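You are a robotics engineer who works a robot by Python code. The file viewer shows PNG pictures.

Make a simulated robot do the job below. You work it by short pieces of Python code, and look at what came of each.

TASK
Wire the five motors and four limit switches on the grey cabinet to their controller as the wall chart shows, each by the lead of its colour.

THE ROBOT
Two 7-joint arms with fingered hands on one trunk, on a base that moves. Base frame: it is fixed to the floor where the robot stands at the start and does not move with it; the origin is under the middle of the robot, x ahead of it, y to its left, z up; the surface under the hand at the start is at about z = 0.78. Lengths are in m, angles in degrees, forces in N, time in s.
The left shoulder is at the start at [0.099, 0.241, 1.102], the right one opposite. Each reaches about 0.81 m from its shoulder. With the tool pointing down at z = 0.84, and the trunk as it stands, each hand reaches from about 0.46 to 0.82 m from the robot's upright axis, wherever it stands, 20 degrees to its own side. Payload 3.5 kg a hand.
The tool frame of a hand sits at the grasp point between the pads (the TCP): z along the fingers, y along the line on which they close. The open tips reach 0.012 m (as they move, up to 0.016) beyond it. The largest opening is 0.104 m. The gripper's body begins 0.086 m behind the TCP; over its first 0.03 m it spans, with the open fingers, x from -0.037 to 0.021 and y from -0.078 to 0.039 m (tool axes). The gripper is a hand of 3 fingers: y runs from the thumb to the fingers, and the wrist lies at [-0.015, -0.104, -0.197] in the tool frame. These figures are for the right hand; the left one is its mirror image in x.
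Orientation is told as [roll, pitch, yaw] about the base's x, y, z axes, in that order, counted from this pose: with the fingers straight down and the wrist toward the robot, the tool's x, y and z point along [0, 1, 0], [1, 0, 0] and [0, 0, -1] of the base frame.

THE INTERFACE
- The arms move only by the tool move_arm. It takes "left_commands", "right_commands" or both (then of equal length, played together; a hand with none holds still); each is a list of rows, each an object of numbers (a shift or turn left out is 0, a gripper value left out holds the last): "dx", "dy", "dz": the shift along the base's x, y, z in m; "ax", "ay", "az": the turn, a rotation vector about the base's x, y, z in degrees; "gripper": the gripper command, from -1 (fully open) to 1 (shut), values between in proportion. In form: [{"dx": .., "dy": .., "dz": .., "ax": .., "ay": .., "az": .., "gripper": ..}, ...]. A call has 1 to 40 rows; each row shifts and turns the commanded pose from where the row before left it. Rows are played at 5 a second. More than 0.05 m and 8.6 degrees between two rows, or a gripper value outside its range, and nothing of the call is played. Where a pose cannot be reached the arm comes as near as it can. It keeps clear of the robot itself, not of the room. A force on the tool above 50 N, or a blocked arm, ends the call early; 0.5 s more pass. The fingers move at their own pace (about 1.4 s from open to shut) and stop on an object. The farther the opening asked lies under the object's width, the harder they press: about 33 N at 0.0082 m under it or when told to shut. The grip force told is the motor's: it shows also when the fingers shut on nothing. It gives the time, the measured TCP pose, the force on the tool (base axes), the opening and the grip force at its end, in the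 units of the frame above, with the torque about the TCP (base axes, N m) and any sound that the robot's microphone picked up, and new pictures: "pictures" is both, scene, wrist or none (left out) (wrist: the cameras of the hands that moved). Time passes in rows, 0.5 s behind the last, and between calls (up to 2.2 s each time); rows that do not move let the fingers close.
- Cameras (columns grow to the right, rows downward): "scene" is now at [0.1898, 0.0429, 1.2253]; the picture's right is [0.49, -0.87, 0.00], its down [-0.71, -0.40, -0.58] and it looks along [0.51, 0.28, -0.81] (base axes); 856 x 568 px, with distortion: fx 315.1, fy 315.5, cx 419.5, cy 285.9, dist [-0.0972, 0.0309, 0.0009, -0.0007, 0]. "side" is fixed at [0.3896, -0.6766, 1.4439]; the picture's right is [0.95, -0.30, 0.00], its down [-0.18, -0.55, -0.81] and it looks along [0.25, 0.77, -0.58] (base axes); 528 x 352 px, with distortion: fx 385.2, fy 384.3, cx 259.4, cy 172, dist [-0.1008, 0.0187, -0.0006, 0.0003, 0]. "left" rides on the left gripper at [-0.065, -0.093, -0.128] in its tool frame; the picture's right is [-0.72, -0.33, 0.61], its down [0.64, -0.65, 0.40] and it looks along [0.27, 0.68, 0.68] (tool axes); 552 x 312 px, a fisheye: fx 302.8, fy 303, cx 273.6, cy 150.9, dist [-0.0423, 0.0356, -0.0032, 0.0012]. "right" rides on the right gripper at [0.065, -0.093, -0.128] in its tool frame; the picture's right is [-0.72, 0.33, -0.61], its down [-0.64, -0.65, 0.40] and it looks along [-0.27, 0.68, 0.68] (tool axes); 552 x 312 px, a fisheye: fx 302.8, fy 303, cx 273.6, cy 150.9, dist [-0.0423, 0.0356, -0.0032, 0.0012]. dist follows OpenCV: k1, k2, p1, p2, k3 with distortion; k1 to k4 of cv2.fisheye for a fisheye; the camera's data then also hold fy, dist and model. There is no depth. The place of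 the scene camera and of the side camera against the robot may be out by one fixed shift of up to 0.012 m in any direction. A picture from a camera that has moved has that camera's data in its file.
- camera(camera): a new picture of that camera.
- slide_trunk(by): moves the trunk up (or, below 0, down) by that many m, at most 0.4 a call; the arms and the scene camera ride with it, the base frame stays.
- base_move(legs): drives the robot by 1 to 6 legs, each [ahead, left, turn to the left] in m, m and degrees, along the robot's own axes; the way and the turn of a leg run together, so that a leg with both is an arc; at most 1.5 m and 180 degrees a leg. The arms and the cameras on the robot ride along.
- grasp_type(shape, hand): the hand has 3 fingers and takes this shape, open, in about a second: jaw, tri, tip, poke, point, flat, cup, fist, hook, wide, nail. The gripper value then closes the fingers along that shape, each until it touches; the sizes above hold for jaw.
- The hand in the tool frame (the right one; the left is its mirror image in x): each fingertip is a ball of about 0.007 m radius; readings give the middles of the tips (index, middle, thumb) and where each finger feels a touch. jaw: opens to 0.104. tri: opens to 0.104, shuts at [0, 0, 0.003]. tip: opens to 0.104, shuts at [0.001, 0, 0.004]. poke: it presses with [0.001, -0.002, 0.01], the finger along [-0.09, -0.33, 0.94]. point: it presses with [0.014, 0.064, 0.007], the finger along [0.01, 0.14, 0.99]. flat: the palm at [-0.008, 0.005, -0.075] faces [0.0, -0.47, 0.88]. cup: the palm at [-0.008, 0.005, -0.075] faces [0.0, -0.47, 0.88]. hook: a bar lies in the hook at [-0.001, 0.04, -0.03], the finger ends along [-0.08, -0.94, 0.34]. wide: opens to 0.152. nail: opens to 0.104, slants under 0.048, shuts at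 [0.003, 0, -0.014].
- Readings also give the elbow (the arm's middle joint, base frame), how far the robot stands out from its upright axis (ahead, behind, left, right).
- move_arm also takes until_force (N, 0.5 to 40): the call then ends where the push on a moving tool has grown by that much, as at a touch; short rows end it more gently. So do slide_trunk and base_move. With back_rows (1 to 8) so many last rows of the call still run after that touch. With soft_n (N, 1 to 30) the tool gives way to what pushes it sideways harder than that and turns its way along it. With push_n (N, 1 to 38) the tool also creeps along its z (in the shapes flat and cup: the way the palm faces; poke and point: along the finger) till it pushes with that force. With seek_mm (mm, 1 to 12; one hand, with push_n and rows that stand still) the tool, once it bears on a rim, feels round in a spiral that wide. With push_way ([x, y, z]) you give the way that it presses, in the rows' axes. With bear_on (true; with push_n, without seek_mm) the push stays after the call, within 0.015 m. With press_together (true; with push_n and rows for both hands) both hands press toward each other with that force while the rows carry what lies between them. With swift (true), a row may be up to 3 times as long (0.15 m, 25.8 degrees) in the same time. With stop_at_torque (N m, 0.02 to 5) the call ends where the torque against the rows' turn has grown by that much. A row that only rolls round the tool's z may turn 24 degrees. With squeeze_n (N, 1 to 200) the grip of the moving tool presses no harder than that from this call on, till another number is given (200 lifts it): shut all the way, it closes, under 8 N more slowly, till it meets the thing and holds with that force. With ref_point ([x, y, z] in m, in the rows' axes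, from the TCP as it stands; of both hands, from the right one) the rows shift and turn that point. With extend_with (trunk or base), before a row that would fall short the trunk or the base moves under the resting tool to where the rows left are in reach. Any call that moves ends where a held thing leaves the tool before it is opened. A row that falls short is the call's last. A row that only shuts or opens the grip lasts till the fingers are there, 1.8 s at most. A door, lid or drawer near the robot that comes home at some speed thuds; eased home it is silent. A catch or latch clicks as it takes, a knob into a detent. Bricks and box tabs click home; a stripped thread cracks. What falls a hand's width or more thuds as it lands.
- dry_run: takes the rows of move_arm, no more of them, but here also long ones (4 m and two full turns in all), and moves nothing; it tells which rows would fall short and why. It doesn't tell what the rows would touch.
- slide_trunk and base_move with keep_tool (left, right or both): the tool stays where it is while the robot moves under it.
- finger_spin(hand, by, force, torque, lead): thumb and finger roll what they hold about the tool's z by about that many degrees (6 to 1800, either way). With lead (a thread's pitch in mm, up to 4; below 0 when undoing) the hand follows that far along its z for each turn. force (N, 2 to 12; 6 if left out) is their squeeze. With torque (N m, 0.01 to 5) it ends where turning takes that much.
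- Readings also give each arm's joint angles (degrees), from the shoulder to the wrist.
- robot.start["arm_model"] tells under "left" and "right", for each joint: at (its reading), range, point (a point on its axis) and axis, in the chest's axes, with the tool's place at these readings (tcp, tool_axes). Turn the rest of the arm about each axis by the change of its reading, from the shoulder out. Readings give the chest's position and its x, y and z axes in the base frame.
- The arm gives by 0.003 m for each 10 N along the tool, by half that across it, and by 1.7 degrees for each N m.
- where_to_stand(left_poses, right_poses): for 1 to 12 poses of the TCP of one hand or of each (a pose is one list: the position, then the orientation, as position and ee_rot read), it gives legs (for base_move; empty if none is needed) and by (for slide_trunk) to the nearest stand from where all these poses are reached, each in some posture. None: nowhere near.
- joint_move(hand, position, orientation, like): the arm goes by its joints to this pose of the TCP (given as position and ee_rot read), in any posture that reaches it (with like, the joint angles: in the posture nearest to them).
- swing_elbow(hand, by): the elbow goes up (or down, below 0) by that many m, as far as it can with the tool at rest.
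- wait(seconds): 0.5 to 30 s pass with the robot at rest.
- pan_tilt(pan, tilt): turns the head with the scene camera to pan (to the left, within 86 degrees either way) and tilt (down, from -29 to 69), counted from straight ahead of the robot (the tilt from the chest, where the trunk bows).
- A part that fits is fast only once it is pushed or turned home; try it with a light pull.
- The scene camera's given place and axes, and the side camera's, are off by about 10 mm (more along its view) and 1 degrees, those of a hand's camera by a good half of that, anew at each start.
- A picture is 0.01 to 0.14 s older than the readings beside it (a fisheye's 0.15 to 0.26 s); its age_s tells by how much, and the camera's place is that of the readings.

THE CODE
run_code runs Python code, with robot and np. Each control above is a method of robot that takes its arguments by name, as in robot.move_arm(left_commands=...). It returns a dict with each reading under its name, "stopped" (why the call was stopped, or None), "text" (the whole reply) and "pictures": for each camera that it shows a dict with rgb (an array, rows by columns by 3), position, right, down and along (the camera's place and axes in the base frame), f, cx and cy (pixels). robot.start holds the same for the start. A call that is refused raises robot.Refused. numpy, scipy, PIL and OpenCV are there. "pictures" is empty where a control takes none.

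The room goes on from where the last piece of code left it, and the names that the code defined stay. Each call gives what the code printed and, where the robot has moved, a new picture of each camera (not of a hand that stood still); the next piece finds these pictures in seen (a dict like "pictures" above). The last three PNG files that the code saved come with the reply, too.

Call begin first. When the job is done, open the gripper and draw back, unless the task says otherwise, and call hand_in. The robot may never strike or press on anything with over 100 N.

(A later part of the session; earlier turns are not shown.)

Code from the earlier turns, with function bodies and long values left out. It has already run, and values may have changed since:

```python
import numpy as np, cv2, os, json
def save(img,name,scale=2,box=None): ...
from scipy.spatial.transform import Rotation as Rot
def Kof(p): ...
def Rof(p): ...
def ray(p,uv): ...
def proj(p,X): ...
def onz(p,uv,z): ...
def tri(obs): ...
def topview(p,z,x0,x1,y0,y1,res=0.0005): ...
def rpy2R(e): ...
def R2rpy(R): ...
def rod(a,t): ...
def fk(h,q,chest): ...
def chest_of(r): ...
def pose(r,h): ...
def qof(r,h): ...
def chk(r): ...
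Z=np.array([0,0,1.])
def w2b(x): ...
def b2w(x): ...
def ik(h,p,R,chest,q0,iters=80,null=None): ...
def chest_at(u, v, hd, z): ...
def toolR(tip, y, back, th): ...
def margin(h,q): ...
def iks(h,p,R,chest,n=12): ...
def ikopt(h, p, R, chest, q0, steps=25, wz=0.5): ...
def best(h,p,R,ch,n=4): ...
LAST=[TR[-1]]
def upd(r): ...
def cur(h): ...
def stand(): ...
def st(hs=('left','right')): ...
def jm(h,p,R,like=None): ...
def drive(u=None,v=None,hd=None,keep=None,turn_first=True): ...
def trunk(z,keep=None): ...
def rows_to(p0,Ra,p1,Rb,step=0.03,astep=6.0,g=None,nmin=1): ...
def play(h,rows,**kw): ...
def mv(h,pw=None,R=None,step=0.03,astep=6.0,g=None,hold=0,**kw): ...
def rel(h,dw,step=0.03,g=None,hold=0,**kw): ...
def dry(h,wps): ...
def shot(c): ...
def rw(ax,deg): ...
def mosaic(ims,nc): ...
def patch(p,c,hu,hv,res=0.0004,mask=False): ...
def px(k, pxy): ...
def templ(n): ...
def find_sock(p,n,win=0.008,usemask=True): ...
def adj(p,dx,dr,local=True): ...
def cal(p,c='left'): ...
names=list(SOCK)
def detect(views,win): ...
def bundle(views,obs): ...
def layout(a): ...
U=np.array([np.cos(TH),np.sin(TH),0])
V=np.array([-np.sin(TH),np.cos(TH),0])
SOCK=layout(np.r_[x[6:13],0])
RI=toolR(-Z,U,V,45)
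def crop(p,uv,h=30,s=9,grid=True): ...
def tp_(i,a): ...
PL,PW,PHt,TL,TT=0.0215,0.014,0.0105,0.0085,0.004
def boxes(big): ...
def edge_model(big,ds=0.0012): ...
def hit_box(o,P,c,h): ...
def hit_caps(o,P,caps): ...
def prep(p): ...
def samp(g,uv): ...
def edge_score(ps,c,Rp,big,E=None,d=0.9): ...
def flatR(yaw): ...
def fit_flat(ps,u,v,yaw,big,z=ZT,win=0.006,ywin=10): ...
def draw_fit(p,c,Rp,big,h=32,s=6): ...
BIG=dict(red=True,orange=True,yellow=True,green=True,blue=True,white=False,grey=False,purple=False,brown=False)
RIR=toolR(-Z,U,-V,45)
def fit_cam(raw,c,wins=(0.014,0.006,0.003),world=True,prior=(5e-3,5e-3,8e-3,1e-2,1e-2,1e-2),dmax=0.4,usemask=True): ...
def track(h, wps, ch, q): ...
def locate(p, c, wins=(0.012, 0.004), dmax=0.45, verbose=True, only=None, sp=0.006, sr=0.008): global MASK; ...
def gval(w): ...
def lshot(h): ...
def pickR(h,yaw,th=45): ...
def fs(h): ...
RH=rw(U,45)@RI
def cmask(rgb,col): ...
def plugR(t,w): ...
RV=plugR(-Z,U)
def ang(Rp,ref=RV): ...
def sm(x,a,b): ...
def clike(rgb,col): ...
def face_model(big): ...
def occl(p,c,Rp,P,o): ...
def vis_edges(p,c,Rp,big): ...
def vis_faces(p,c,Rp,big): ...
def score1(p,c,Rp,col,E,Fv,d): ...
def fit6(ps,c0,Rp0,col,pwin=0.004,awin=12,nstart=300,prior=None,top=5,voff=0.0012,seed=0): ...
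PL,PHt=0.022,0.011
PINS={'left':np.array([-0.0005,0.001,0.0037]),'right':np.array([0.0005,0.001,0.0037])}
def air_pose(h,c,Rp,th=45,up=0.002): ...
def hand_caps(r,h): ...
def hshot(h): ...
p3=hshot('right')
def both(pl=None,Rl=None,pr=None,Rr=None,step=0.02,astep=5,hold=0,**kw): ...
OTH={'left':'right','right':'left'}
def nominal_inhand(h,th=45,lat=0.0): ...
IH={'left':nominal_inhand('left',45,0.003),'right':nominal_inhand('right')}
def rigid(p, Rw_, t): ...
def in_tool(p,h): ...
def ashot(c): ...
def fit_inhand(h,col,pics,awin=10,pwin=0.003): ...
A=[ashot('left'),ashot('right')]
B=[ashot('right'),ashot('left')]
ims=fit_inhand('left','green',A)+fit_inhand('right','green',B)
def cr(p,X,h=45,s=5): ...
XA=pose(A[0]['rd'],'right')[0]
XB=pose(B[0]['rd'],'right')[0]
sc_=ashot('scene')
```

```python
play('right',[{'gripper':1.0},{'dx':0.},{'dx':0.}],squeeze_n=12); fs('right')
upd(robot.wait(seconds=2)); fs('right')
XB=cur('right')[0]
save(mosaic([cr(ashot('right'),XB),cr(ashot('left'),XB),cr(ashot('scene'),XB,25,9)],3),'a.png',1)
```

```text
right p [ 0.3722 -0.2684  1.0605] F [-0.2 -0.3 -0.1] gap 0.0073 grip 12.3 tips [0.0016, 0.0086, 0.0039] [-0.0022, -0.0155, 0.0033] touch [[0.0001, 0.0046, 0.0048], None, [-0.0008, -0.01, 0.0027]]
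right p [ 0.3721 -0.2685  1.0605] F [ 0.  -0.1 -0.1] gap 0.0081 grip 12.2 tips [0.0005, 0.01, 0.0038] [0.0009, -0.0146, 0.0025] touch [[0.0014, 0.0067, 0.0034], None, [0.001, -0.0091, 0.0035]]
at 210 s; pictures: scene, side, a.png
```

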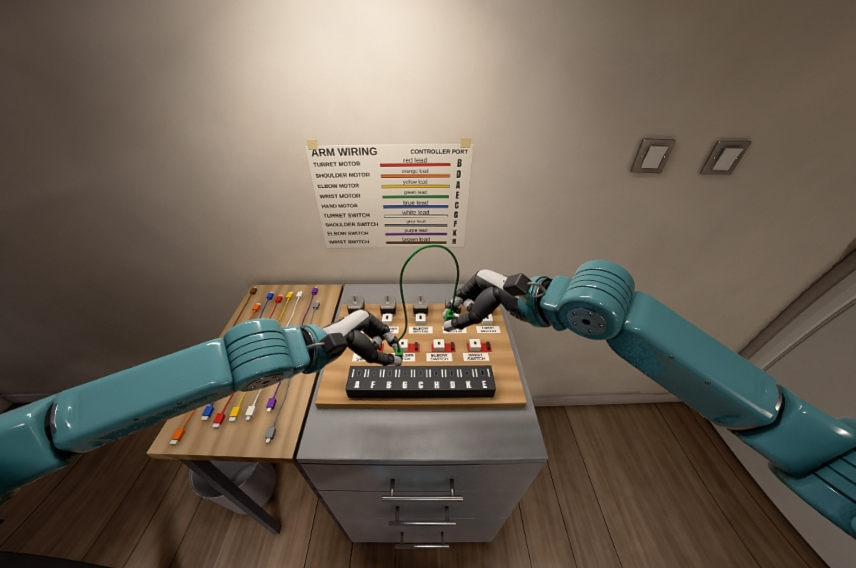

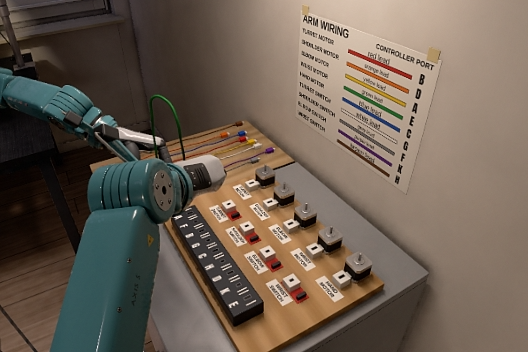

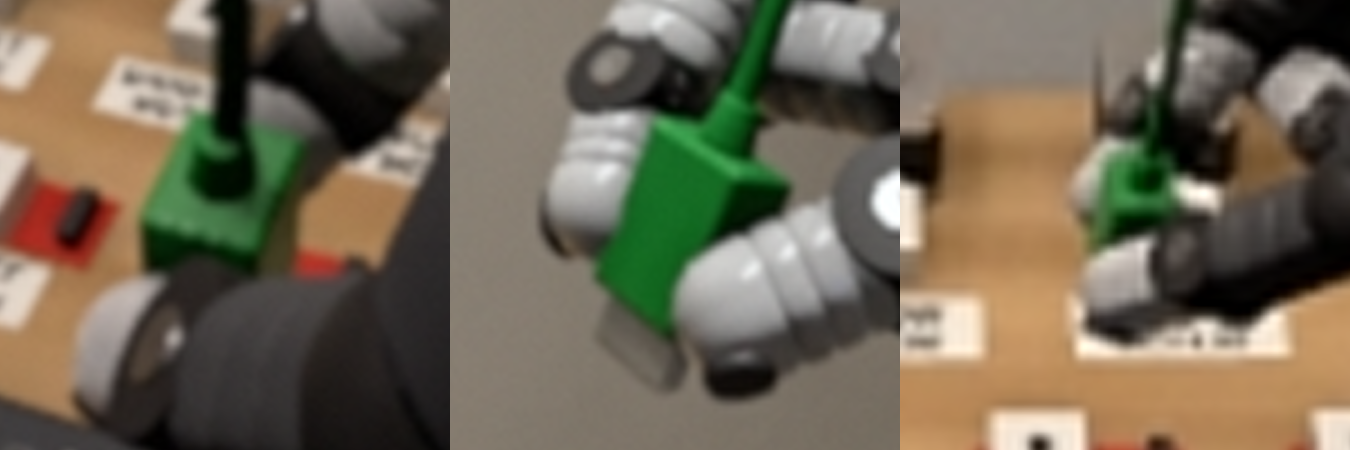

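```python
upd(robot.wait(seconds=2)); fs('right')
def hand_caps(r,h):
    p,R=pose(r,h); f=np.array(r[h+'_fingertips']); yi,yt=f[0][1],f[2][1]
    loc=[((0,yi,0.0035),(0,yi+0.012,-0.018),0.0072),((0,yi+0.012,-0.018),(0,yi+0.022,-0.045),0.009),((0,yt,0.003),(0,yt-0.012,-0.016),0.0078),((0,yt-0.014,-0.02),(0,-0.036,-0.05),0.0105),((0,-0.036,-0.055),(0,-0.03,-0.08),0.016),(tuple(f[1]),tuple(f[1]+[0,0.025,0.0]),0.008)]
    return [(p+R@np.array(a),p+R@np.array(b),rr) for a,b,rr in loc]
B=[ashot('right'),ashot('left'),ashot('scene')]
IH['right']=nominal_inhand('right')
def draw_fit(p,c,Rp,big,h=32,s=6):
    if p['rgb'].shape[0]>500: h,s=h*2//3,s*1.5
    im,x0,y0=crop(p,proj(p,c+Rp[:,0]*0.002)[0],h,int(s)); s=int(s); P,D=vis_edges(p,c,Rp,big)
    if len(P):
        for a in proj(p,P@Rp.T+c): cv2.circle(im,(int(round((a[0]-x0)*s)),int(round((a[1]-y0)*s))),1,(255,0,255),-1)
    return im
def fit_inhand(h,col,pics,awin=10,pwin=0.003,nstart=300):
    ps=[in_tool(p,h) for p in pics]; c0,Rp0=IH[h]
    f=np.array(pics[0]['rd'][h+'_fingertips']); ym=(f[0][1]+f[2][1])/2
    c,Rp,cs,res=fit6(ps,c0,Rp0,col,pwin=pwin,awin=awin,nstart=nstart,top=4,voff=0.0015,prior=lambda cc,RR:((cc[1]-ym)/0.0012)**2)
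    IH[h]=(c,Rp); Rn=RI if h=='left' else RIR
    print(h,'in hand: centre (uvz mm from TCP)',(b2w(Rn@c)*1000).round(1),'angles',ang(Rn@Rp),'tip',(b2w(Rn@(c+Rp[:,0]*(PL/2+TL)))*1000).round(1),[r_[0] for r_ in res],res[0][1][6:])
    return [draw_fit(p,c_,Rp,BIG[col],39,4) for p,c_ in zip(ps,cs)]
ims=fit_inhand('right','green',B,nstart=800); fs('right')
save(mosaic(ims,3),'a.png',1.4)
```

```text
right p [ 0.3722 -0.2684  1.0605] F [ 0.1 -0.1 -0. ] gap 0.008 grip 12.1 tips [0.0005, 0.01, 0.0038] [0.0009, -0.0146, 0.0025] touch [[0.0017, 0.0059, 0.0041], None, [0.001, -0.0089, 0.003]]
right in hand: centre (uvz mm from TCP) [-0.5 -0.2  0.2] angles [ 7.9 -3.  -1.8] tip [  0.5   2.5 -19.1] [0.136, 0.133, 0.131, 0.129] [ 0.8 -0.   0.1 -1.3]
right p [ 0.3722 -0.2684  1.0605] F [ 0.1 -0.1 -0. ] gap 0.008 grip 12.1 tips [0.0005, 0.01, 0.0038] [0.0009, -0.0146, 0.0025] touch [[0.0017, 0.0059, 0.0041], None, [0.001, -0.0089, 0.003]]
at 212 s; pictures: scene, side, a.png
```

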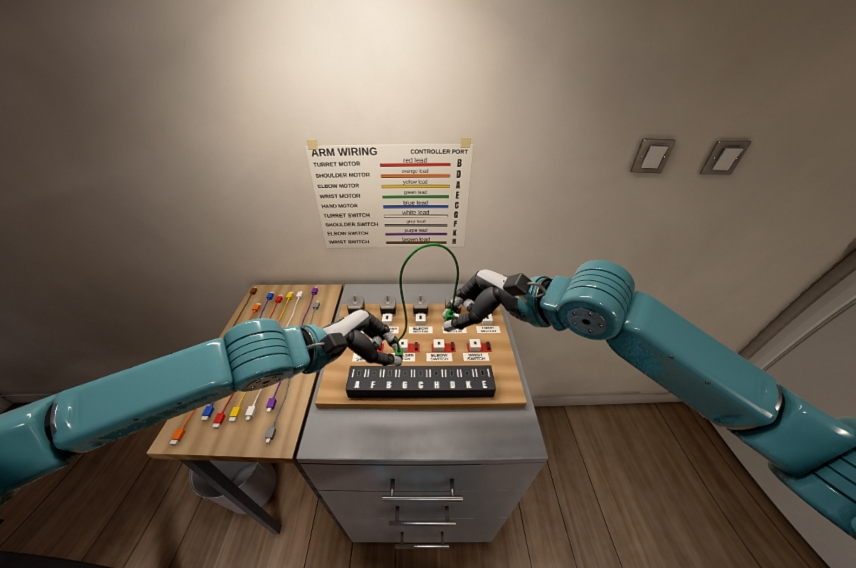

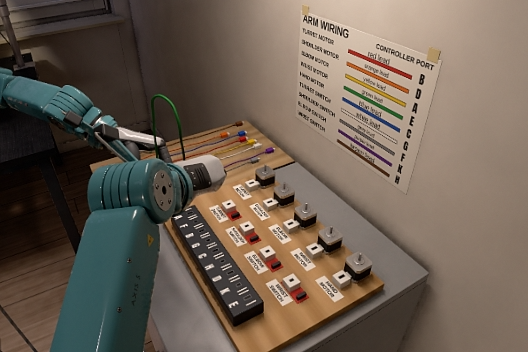

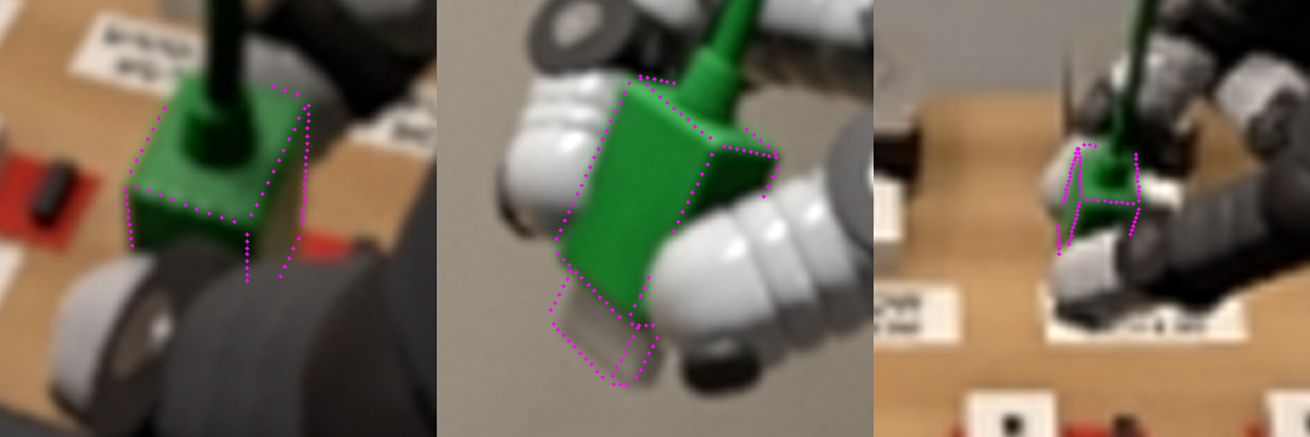

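```python
both((0.37,-0.14,1.09),RI,(0.35,-0.30,1.09),RIR)
drive(-0.07,-0.31,0); trunk(1.17); st()
TIPL=PL/2+TL
def ins_pose(h,n,height,RT=None):
    c,Rp=IH[h]; R=(RV if RT is None else RT)@Rp.T; tip=c+Rp[:,0]*TIPL
    return SOCK[n]+[0,0,height]-b2w(R@tip),R
FREE=set(names)
def tip_err(h,n,p=None,verbose=True):
    p=p or ashot(h); q,x,k=locate(p,h,wins=(0.006,0.003),dmax=0.36,verbose=False,only=[m for m in names if m in FREE],sp=0.002,sr=0.003)
    tp,tR=pose(p['rd'],h); c,Rp=IH[h]; tip=tp+tR@(c+Rp[:,0]*TIPL); D=Rof(q)@Rof(p).T
    t2=q['position']+D@(tip-p['position']); e=b2w(t2)-SOCK[n]
    if verbose: print(h,n,'tip-socket mm',(e*1000).round(1),'by readings',((b2w(tip)-SOCK[n])*1000).round(1),'ang',ang(D@tR@Rp),'marks',k)
    return e,p,q
pw,R=ins_pose('right','E',0.012); print(pw,R2rpy(R))
both((0.44,-0.24,0.93),RI,pw+[0,0,0.05],R)
mv('right',pw,R,step=0.015,hold=2); e,p,q=tip_err('right','E'); st()
upd(robot.pan_tilt(pan=-5,tilt=45))
X=w2b(SOCK['E']+[0,0,0.012])
save(mosaic([cr(ashot('right'),X),cr(ashot('left'),X),cr(ashot('scene'),X,25,9)],3),'a.png',1)
```

```text
left w [ 0.4312 -0.2266  0.9816] rot [-45.0, 0.4, 13.4] F [-0.2 -0.7 -0.4] gap 0.0108 grip 13.4 q [49, 43, -40, 124, 50, -62, 75] elb [0.17 0.13 1.  ]
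right w [ 0.41   -0.3902  0.9835] rot [45.3, -0.5, 13.5] F [ 0.   0.5 -0.2] gap 0.0082 grip 12.6 q [40, 42, -31, 129, 49, -66, 72] elb [ 0.15 -0.73  0.98]
stand [-0.0653 -0.3036  0.2724  1.1706] t 217.4
[ 0.4272 -0.3586  0.8679] [37.1244  3.1141 14.8291]
right E tip-socket mm [-1.5  0.5  8.7] by readings [-1.3 -0.8  9.6] ang [-0.3 -0.2 -0. ] marks 12
left w [ 0.4408 -0.2407  0.9306] rot [-44.9, -0.1, 13.5] F [-0.1 -0.2 -0.6] gap 0.0108 grip 13.5 q [44, 40, -44, 119, 44, -56, 73] elb [0.16 0.11 0.98]
right w [ 0.4258 -0.3594  0.8655] rot [36.9, 2.9, 14.7] F [-0.4  0.2 -0.4] gap 0.0082 grip 12.1 q [38, 33, -43, 115, 36, -62, 66] elb [ 0.16 -0.7   0.95]
stand [-0.0653 -0.3035  0.2724  1.1703] t 219.9
at 221 s; pictures: scene, right, left, side, a.png
```

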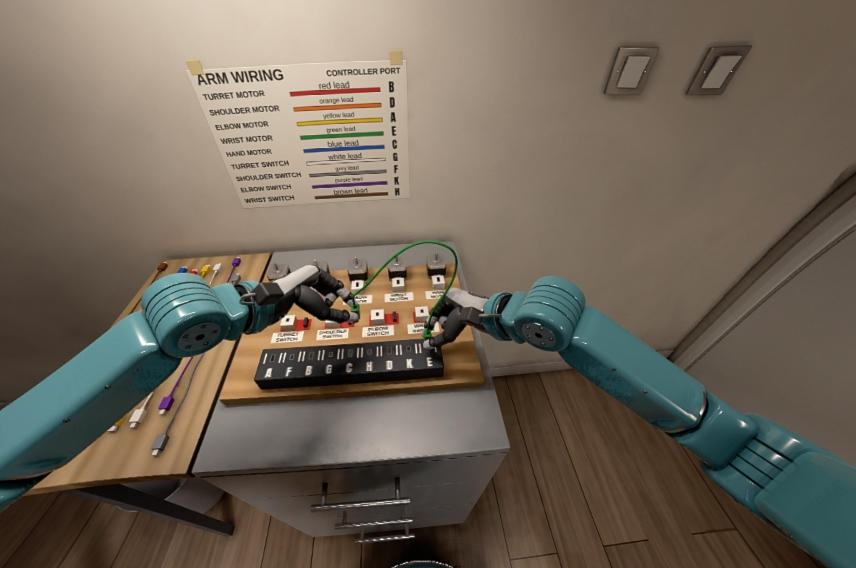

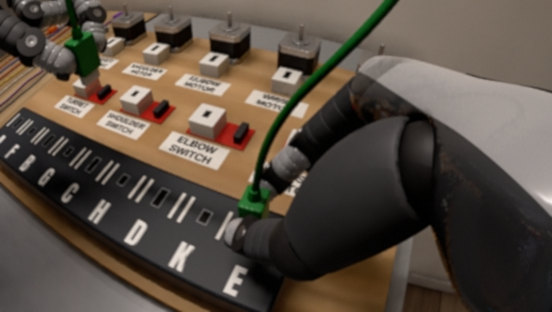

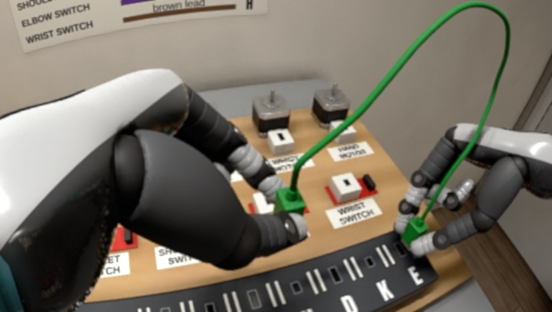

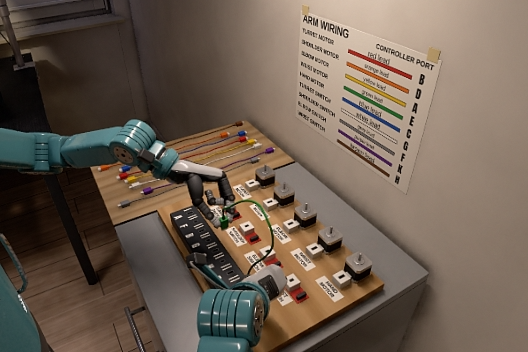

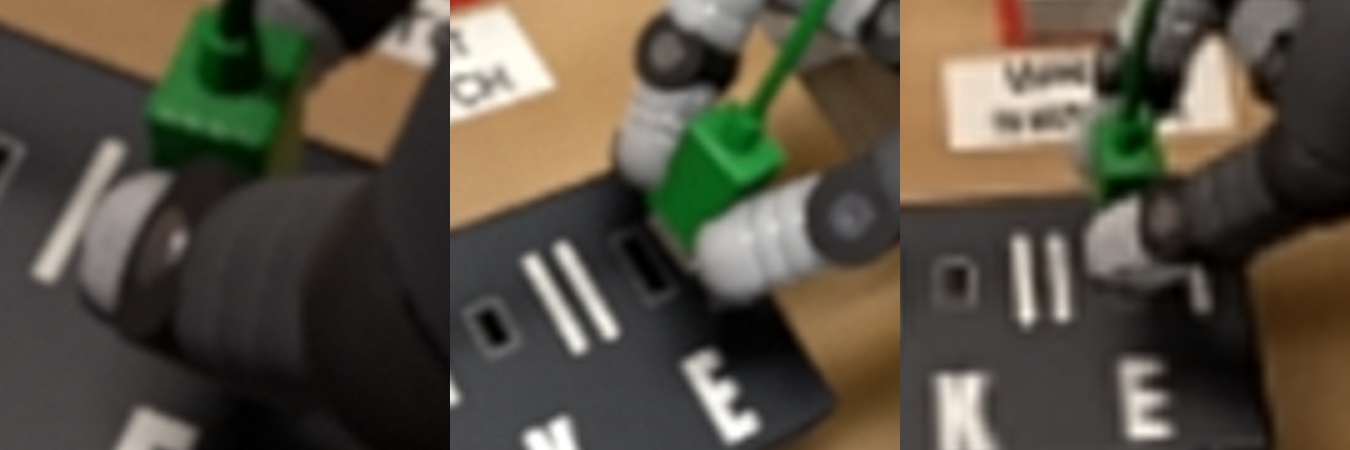

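```python
def measure(h,col,n,cams=None,awin=4,pwin=0.0015,nstart=120,top=2):
    cams=cams or [h,OTH[h],'scene']; qs=[]; ks=[]
    for c in cams:
        p=ashot(c); q,x,k=locate(p,c,wins=(0.006,0.003),dmax=0.7 if c=='scene' else 0.36,verbose=False,only=[m for m in names if m in FREE],sp=0.002,sr=0.003)
        qs.append(q); ks.append(k)
        if c==h:
            tp,tR=pose(p['rd'],h); D=Rof(q)@Rof(p).T; tp=q['position']+D@(tp-p['position']); tR=D@tR
    c0=tp+tR@IH[h][0]; Rp0=tR@IH[h][1]
    pr=lambda cc,RR: np.sum(((cc-c0)/0.002)**2)+(np.degrees(Rot.from_matrix(RR@Rp0.T).magnitude())/5)**2
    c,Rp,cs,res=fit6(qs,c0,Rp0,col,pwin=pwin,awin=awin,nstart=nstart,top=top,voff=0.0005,prior=pr)
    e=b2w(c+Rp[:,0]*TIPL)-SOCK[n]; e0=b2w(c0+Rp0[:,0]*TIPL)-SOCK[n]
    print(h,n,'tip-socket mm',(e*1000).round(1),'(before refit',(e0*1000).round(1),') ang',ang(Rp),'marks',ks,'score',[r_[0] for r_ in res],res[0][1][6:])
    IH[h]=(tR.T@(c-tp),tR.T@Rp)
    return e,Rp,[draw_fit(p,c_,Rp,BIG[col],39,4) for p,c_ in zip(qs,cs)]
e,Rp,ims=measure('right','green','E')
save(mosaic(ims,3),'a.png',1.3)
```

```text
right E tip-socket mm [ 1.2 -0.2 10.8] (before refit [-1.4 -0.   8.1] ) ang [-2.  -2.2  2.4] marks [12, 5, 11] score [0.067, 0.059] [ 0.2  0.2 -0.2 -0.5]
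at 221 s; pictures: a.png
```

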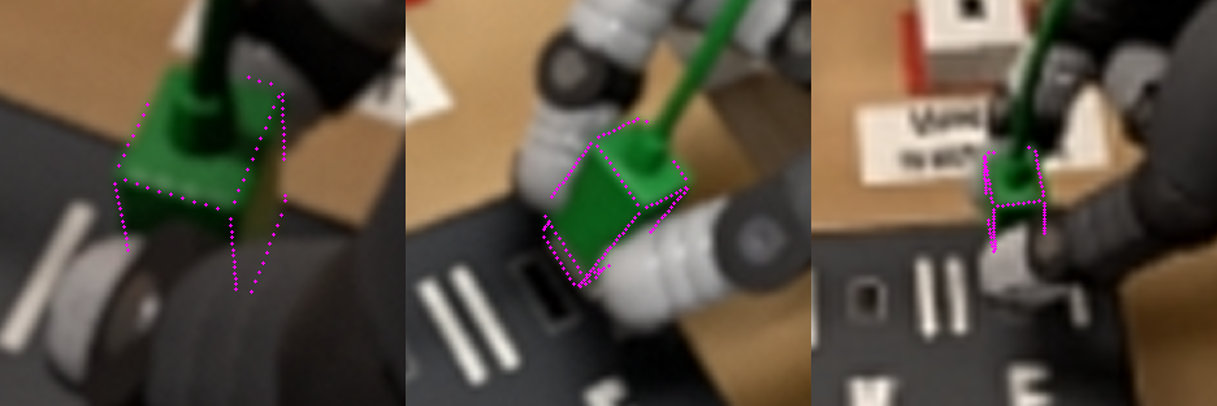

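```python
z0=b2w(cur('right')[0])[2]
r=rel('right',(0,0,-0.020),step=0.002,until_force=3.0); fs('right'); print('went',b2w(cur('right')[0])[2]-z0)
print([l for l in r['text'].split('\n') if not l.startswith(('left','right','chest','trunk','stands','robot','head'))])
X=w2b(SOCK['E']+[0,0,0.008])
save(mosaic([cr(ashot('right'),X),cr(ashot('left'),X),cr(ashot('scene'),X,25,9)],3),'a.png',1)
```

```text
STOPPED: stopped in row 10 (right hand): the force on the tool changed by as much as was asked; the commanded pose now lies on the row's line, as far along as the tool got
right p [ 0.4275 -0.3583  0.8528] F [1.  0.4 0.9] gap 0.0092 grip 11.9 tips [0.0005, 0.01, 0.0038] [0.0022, -0.0137, 0.0029] touch [[0.0006, 0.0061, 0.0046], None, [0.0014, -0.0091, 0.0032]]
went -0.012900000000000023
['time_s: 223.6', "stopped in row 10 (right hand): the force on the tool changed by as much as was asked; the commanded pose now lies on the row's line, as far along as the tool got"]
at 224 s; pictures: scene, right, side, a.png
```

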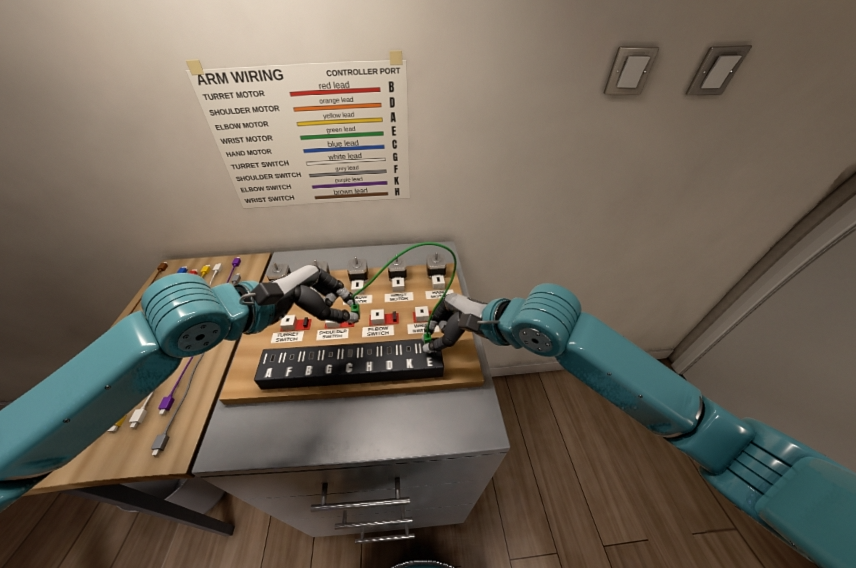

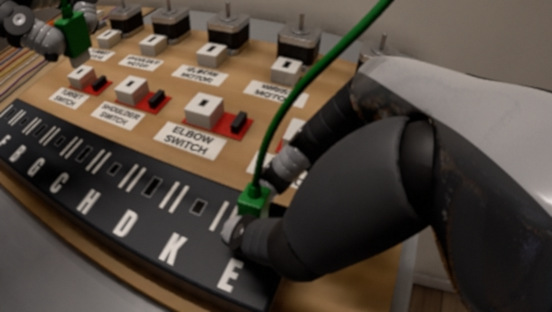

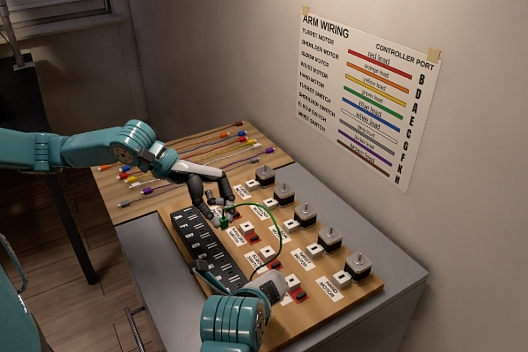

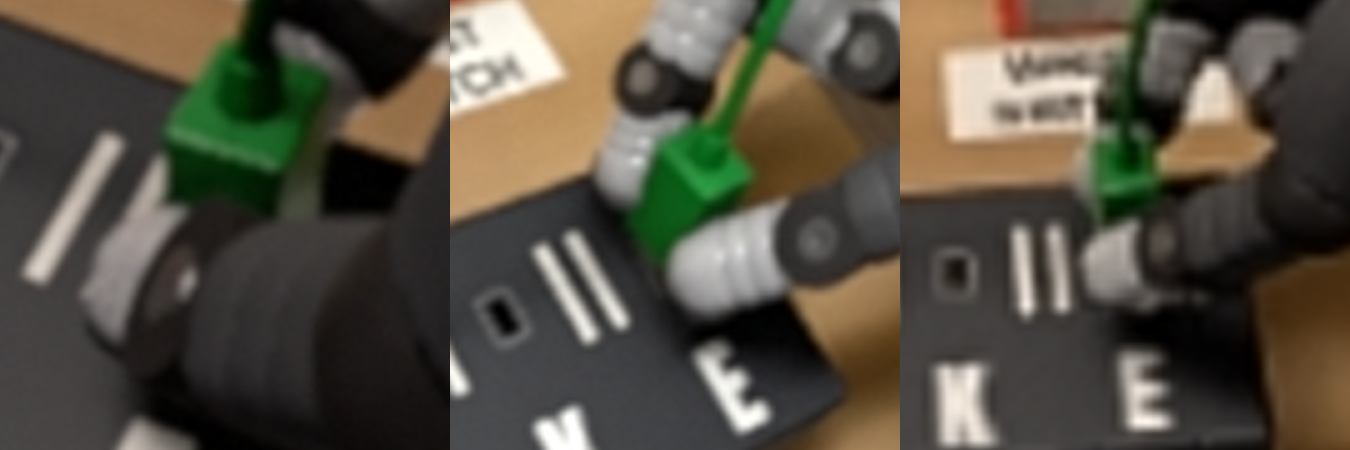

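```python
KNOWN=('left','right','chest','trunk','stands','robot','head','time_s')
def extra(r): return [l for l in r['text'].split('\n') if l and not l.startswith(KNOWN)]
for i in range(9):
    r=rel('right',(0,0,-0.001),hold=3); fs('right'); 
    if extra(r): print(extra(r))
    if b2w(r['right_mean force'])[2]>9: break
save(mosaic([cr(ashot('right'),X),cr(ashot('left'),X),cr(ashot('scene'),X,25,9)],3),'a.png',1)
```

```text
right p [ 0.4279 -0.3581  0.8522] F [ 1.2 -0.4  2.7] gap 0.0089 grip 11.5 tips [0.0005, 0.01, 0.0038] [0.001, -0.0142, 0.0025] touch [[0.0013, 0.0067, 0.0038], None, [0.0007, -0.0083, 0.0033]]
right p [ 0.4278 -0.3581  0.8522] F [ 0.7 -0.7  2.8] gap 0.0089 grip 12.2 tips [0.0005, 0.01, 0.0038] [0.001, -0.0142, 0.0025] touch [[0.0013, 0.0065, 0.0047], None, [0.0007, -0.0087, 0.0028]]
right p [ 0.4276 -0.3581  0.8518] F [ 1.7 -0.4  5.2] gap 0.0089 grip 12.1 tips [0.0009, 0.0115, 0.0039] [0.0014, -0.0132, 0.0033] touch [[0.0013, 0.0079, 0.0043], None, [0.0003, -0.0081, 0.0032]]
right p [ 0.4278 -0.3581  0.8517] F [ 0.7 -0.5  5.9] gap 0.0093 grip 12.2 tips [0.0009, 0.0115, 0.0039] [0.0011, -0.014, 0.0028] touch [[0.0014, 0.007, 0.0038], None, [0.0014, -0.0091, 0.0031]]
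right p [ 0.4276 -0.3582  0.8524] F [ 1.3 -0.6  7.4] gap 0.0094 grip 11.7 tips [0.0009, 0.0115, 0.0039] [0.0012, -0.0132, 0.0029] touch [[0.0002, 0.0073, 0.0045], None, [0.0006, -0.0077, 0.003]]
right p [ 0.4275 -0.3581  0.8521] F [ 1.6 -0.6  8.9] gap 0.0098 grip 12.1 tips [0.0009, 0.0115, 0.0039] [0.0012, -0.0132, 0.0029] touch [[0.0012, 0.0071, 0.0039], None, [0.0006, -0.0082, 0.0027]]
right p [ 0.4266 -0.3577  0.8514] F [ 0.7 -0.1 10.4] gap 0.0098 grip 12.0 tips [0.0009, 0.0115, 0.0039] [0.0012, -0.0132, 0.0029] touch [[0.0016, 0.0074, 0.0042], None, [0.0008, -0.0088, 0.003]]
at 230 s; pictures: scene, side, a.png
```

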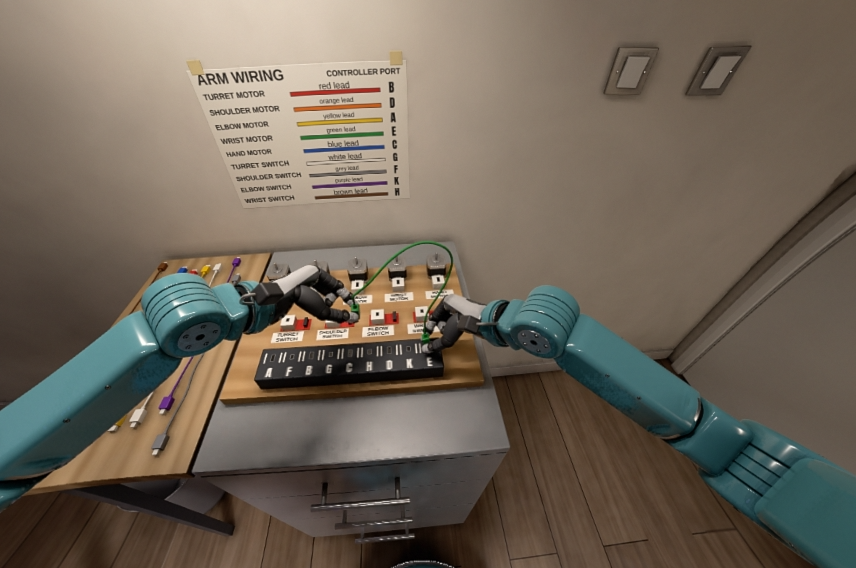

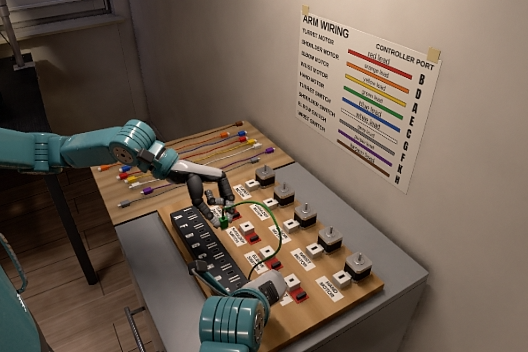

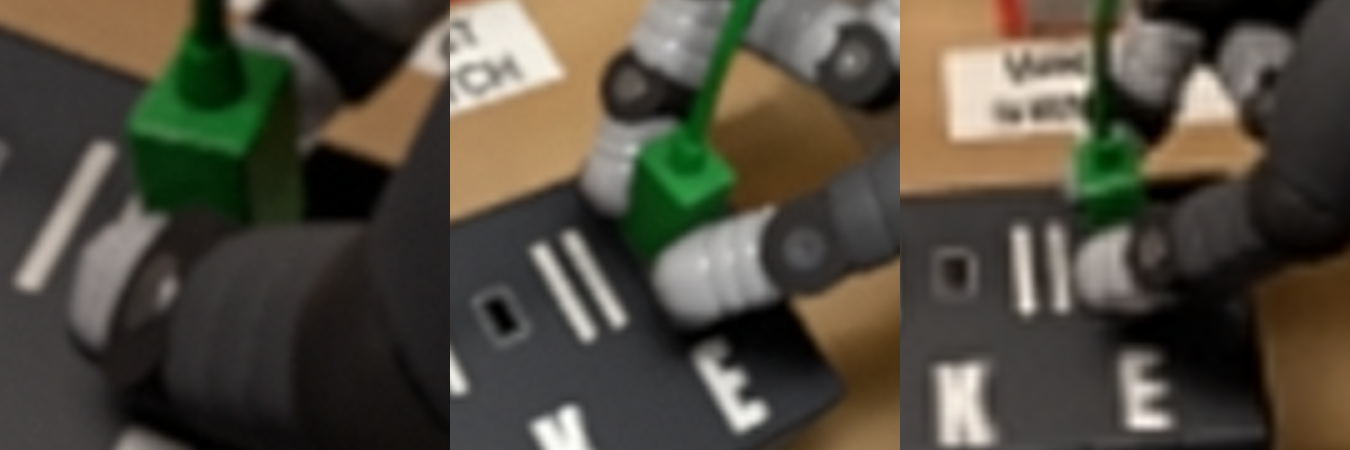

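```python
def hand_caps(r,h):
    p,R=pose(r,h); f=np.array(r[h+'_fingertips']); yi,yt=f[0][1],f[2][1]
    loc=[((0,yi,0.0035),(0,yi+0.012,-0.014),0.0075),((0,yi+0.012,-0.018),(0,yi+0.022,-0.045),0.009),((0,yt,0.003),(0,yt-0.015,-0.009),0.0082),((0,yt-0.015,-0.009),(0,yt-0.022,-0.035),0.0092),((0,yt-0.022,-0.045),(0,-0.03,-0.08),0.016),(tuple(f[1]),tuple(f[1]+[0,0.025,0.0]),0.008)]
    return [(p+R@np.array(a),p+R@np.array(b),rr) for a,b,rr in loc]
e,Rp,ims=measure('right','green','E',awin=15,pwin=0.003,nstart=600,top=4)
def draw_caps(p,X,h=50,s=4):
    im,x0,y0=crop(p,proj(p,X)[0],h,s); gx,gy=np.meshgrid(np.arange(2*h)+x0,np.arange(2*h)+y0)
    d=ray(p,np.c_[gx.ravel(),gy.ravel()]); m=hit_caps(p['position'],p['position']+d,p['caps']).reshape(gx.shape).astype(np.uint8)
    cs,_=cv2.findContours(cv2.resize(m,None,fx=s,fy=s,interpolation=cv2.INTER_NEAREST),cv2.RETR_LIST,cv2.CHAIN_APPROX_NONE); cv2.drawContours(im,cs,-1,(255,255,0),1); return im
save(mosaic(ims,3),'a.png',1.3)
save(mosaic([draw_caps(ashot('left'),cur('left')[0]),draw_caps(ashot('right'),cur('left')[0]),draw_caps(ashot('right'),cur('right')[0]),draw_caps(ashot('left'),cur('right')[0])],4),'b.png',0.9)
```

```text
right E tip-socket mm [5.2 2.2 1.3] (before refit [ 2.9  2.  -0.8] ) ang [-2.7 -5.8  4.8] marks [11, 4, 11] score [0.021, 0.021, 0.019, 0.003] [ 0.2  0.4 -0.1 -0.1]
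at 230 s; pictures: a.png, b.png
```

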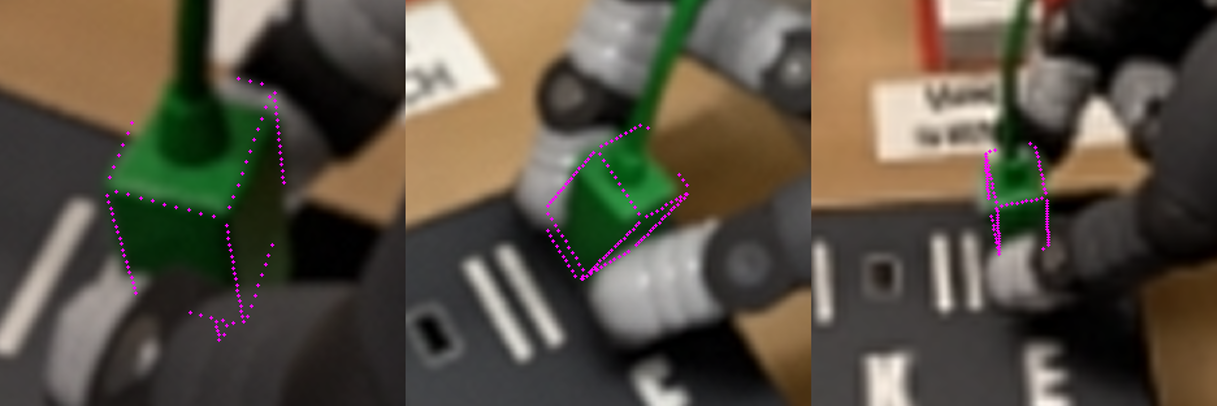

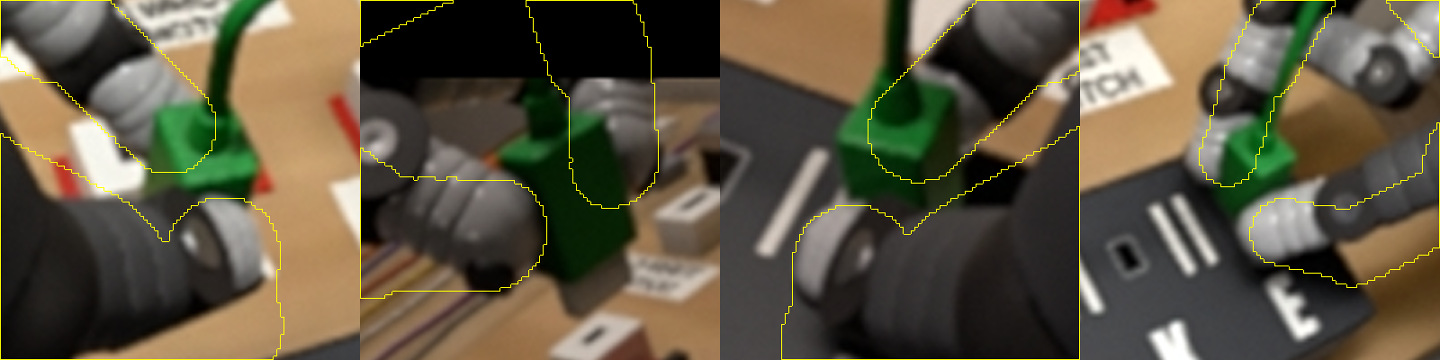

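```python
def located(c):
    p=ashot(c); q,x,k=locate(p,c,wins=(0.006,0.003),dmax=0.7 if c=='scene' else 0.36,verbose=True,only=[m for m in names if m in FREE],sp=0.002,sr=0.003)
    return q
CL={}
def clicks(qs,X,hs=(30,25,15),size=540):
    ims=[]; CL['qs']=qs; CL['o']=[]
    for p,h in zip(qs,hs):
        s=size//(2*h); im,x0,y0=crop(p,proj(p,X)[0],h,s); CL['o'].append((x0,y0,s)); im=(255*(im/255.)**0.7).astype(np.uint8)
        ims.append(np.pad(im,((0,size-im.shape[0]),(0,size-im.shape[1]),(0,0))))
    return np.hstack(ims)
def ctri(*pts):
    obs=[]
    for x,y in pts:
        i=int(x//540); x0,y0,s=CL['o'][i]; obs.append((CL['qs'][i],np.array([x0+(x-540*i)/s,y0+y/s])))
    X,res=tri(obs); return b2w(X),res
qs=[located(c) for c in('right','left','scene')]
save(clicks(qs,w2b(SOCK['E']+[0,0,0.016]),(30,27,15)),'a.png',1)
```

```text
locate right 11 shift mm [0.9 1.1 1. ] rot deg [-0.02  0.03  0.05] cost 3.0
locate left 4 shift mm [ 0.4 -1.4  0.3] rot deg [-0.03 -0.01 -0.14] cost 0.7
locate scene 11 shift mm [ 0.3 -0.2  0.5] rot deg [ 0.02 -0.03  0.01] cost 1.3
at 230 s; pictures: a.png
```

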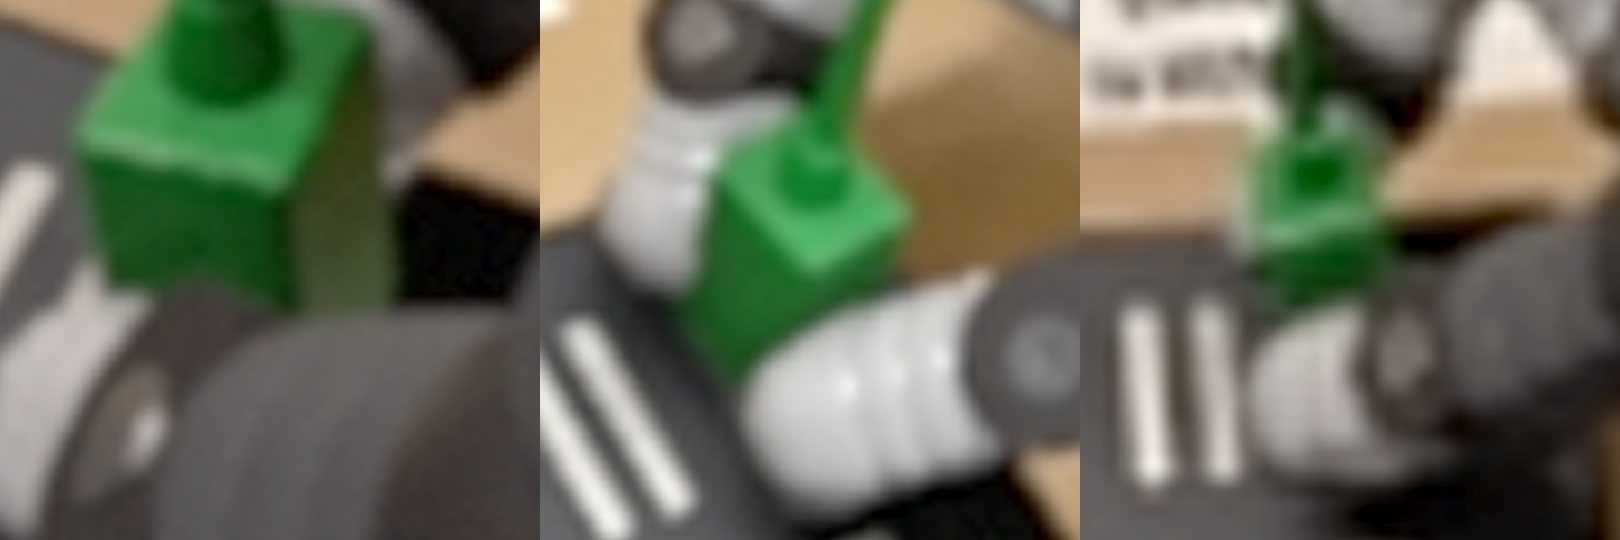

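```python
for nm,pts in dict(nearL=[(72,140),(808,270),(1256,240)],nearR=[(288,192),(914,212),(1378,226)],farR=[(374,22),(828,112),(1368,135)]).items():
    X,res=ctri(*pts); print(nm,((X-SOCK['E'])*1000).round(1),res)
x0,y0,s=CL['o'][1]
print('bottom corners, if 22 mm down:',[((b2w(onz(qs[1],(x0+(a-540)/s,y0+b/s),z))[0]-SOCK['E'])*1000).round(1) for a,b in((678,316),(735,392)) for z in(0.837,0.841,0.845)])
```

```text
nearL [-3.4  9.7 28.2] [array([-0.3, -0.4]), array([-0.1, -0.1]), array([0.2, 0.1])]
nearR [-3.1 -2.  29.4] [array([-0.7,  0.2]), array([-0.2,  0.2]), array([ 0.2, -0.2])]
farR [ 9.4 -1.9 27.5] [array([-0.1,  1. ]), array([-0. ,  0.1]), array([-0.1, -0.3])]
bottom corners, if 22 mm down: [array([7.2, 3.4, 0.3]), array([5.7, 6.3, 4.3]), array([4.3, 9.1, 8.3]), array([-2. ,  2.3,  0.3]), array([-3.2,  5.2,  4.3]), array([-4.5,  8.1,  8.3])]
at 230 s; pictures: none, as the robot has not moved
```

```python
print(LAST[0]['right_ee_rot'])
rel('right',(0,0,0.0055),step=0.002,hold=3); fs('right'); print(LAST[0]['right_ee_rot'])
qs=[located(c) for c in('right','left','scene')]
save(clicks(qs,w2b(SOCK['E']+[0,0,0.019]),(30,27,15)),'a.png',1)
```

```text
[37.3, 2.7, 14.8]
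right p [ 0.4255 -0.3576  0.8537] F [0.2 0.1 3.9] gap 0.0098 grip 11.8 tips [0.0011, 0.0104, 0.0035] [-0.0018, -0.014, 0.0019] touch [[0.0012, 0.0066, 0.004], None, [-0.0009, -0.0087, 0.0023]]
[37.4, 2.8, 14.8]
locate right 12 shift mm [0.  0.1 0.4] rot deg [0.03 0.02 0.04] cost 1.5
locate left 4 shift mm [ 0.3 -1.4  0.4] rot deg [-0.04 -0.02 -0.15] cost 0.7
locate scene 11 shift mm [ 0.4 -0.1  0.3] rot deg [ 0.02 -0.04  0.02] cost 0.6
at 231 s; pictures: scene, side, a.png
```

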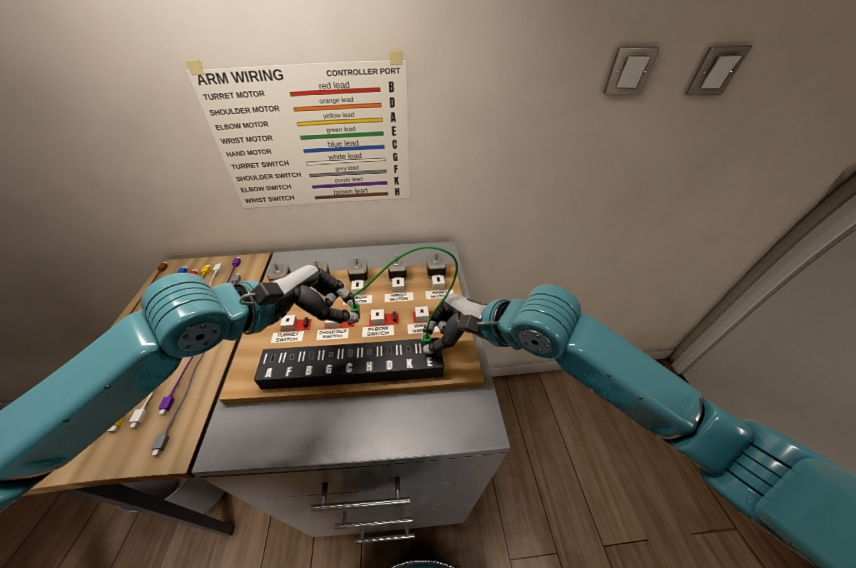

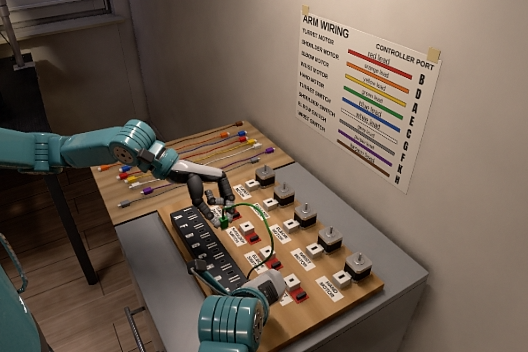

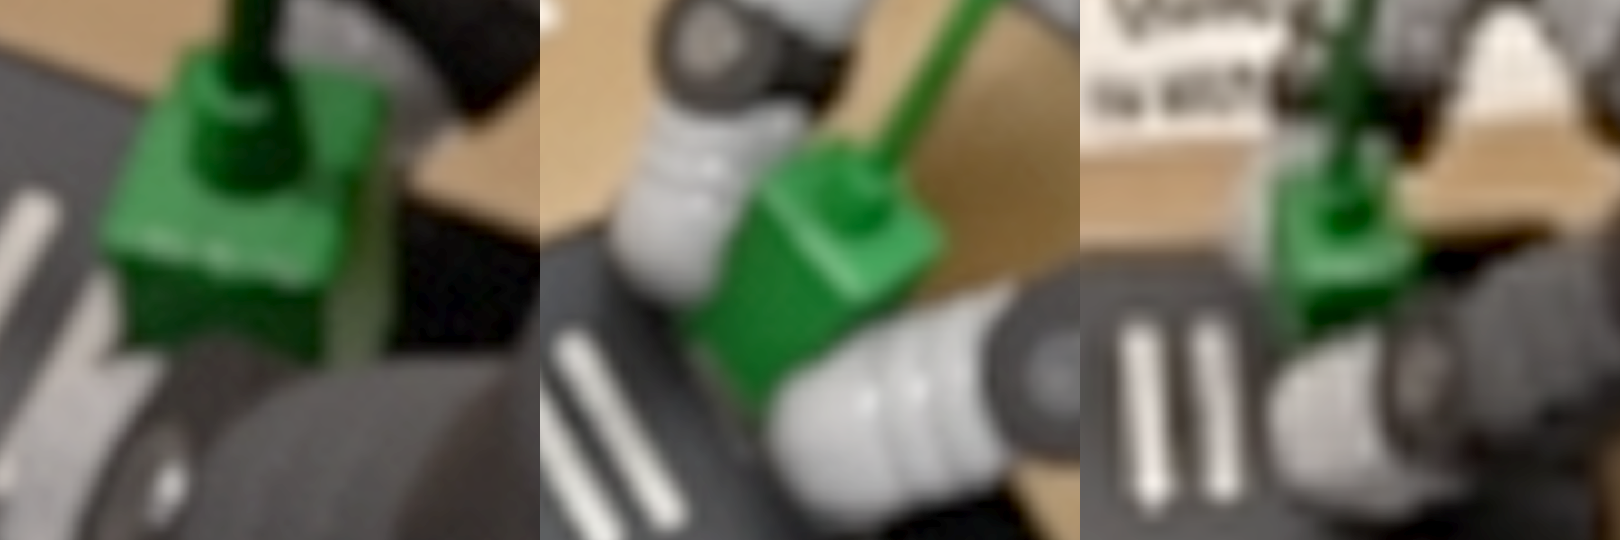

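```python
C=[]
for nm,pts in dict(nearL=[(98,243),(856,305),(1285,280)],nearR=[(328,288),(948,243),(1420,270)],farR=[(388,92),(858,132),(1392,168)]).items():
    X,res=ctri(*pts); C.append(X); print(nm,((X-SOCK['E'])*1000).round(1),res)
print('centre',(((C[0]+C[2])/2-SOCK['E'])*1000).round(1))
# try the box fit from the socket as start value
c0=w2b(SOCK['E']+[0,0,0.017])
c,Rp,cs,res=fit6(qs,c0,RV,'green',pwin=0.002,awin=8,nstart=300,top=4,voff=0.0004); print((b2w(c-Rp[:,0]*PL/2)-SOCK['E'])*1000,(b2w(c+Rp[:,0]*TIPL)-SOCK['E'])*1000,ang(Rp),res)
for q,c_ in zip(qs,cs):
    E=vis_edges(q,c_,Rp,True); Q,F,Bq,w=vis_faces(q,c_,Rp,True); uv=proj(q,Q@Rp.T+c_)[None]
    print('edge',edge_score([q],c_,Rp,True),'tot',score1(q,c_,Rp,'green',E,(Q,F,Bq,w),0.9),'like',[(f,int((F==f).sum()),round(float(samp(q['Lgreen'],uv)[0][F==f].mean()),2)) for f in np.unique(F)])
save(mosaic([draw_fit(p,c_,Rp,True,39,4) for p,c_ in zip(qs,cs)],3),'a.png',1.3)
```

```text
nearL [-7.4  6.9 29.4] [array([-1.1, -1.2]), array([-0.3, -0.3]), array([0.4, 0.4])]
nearR [-5.9 -5.4 29. ] [array([-0.5,  0.7]), array([-0.1,  0. ]), array([ 0.1, -0.2])]
farR [ 6.7 -3.9 28.8] [array([-0.1,  0.8]), array([-0. ,  0.3]), array([-0. , -0.4])]
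centre [-0.4  1.5 29.1]
[ 0.2804  1.7598 29.1619] [ 2.4122 -0.0302 -1.2108] [-3.6 -3.8  8. ] [(0.142, array([ 0.8,  1.3,  1.2, -0.7, -1.1,  2. ,  0.1,  0.5, -0.1, -0.2])), (0.138, array([ 0.8,  1.4,  1.3, -0.6, -1.3,  2.2,  0.1,  0.5, -0.2, -0.2])), (0.137, array([ 0.9,  1.4,  1.2, -0.5, -1.4,  2.3,  0.1,  0.5, -0.1, -0.2])), (0.133, array([ 0.9,  1.4,  1.3, -0.5, -1.4,  2.3,  0.1,  0.5, -0.1, -0.2]))]
edge 0.3544788 tot 0.06860275893335285 like [(np.int64(0), 17, 0.99), (np.int64(2), 38, 0.6)]
edge 0.40472963 tot 0.2273399075063401 like [(np.int64(0), 21, 0.98), (np.int64(4), 74, 0.95), (np.int64(10), 6, 0.44)]
edge 0.46593773 tot 0.15236072803676348 like [(np.int64(0), 20, 0.98), (np.int64(2), 37, 0.65)]
at 231 s; pictures: a.png
```

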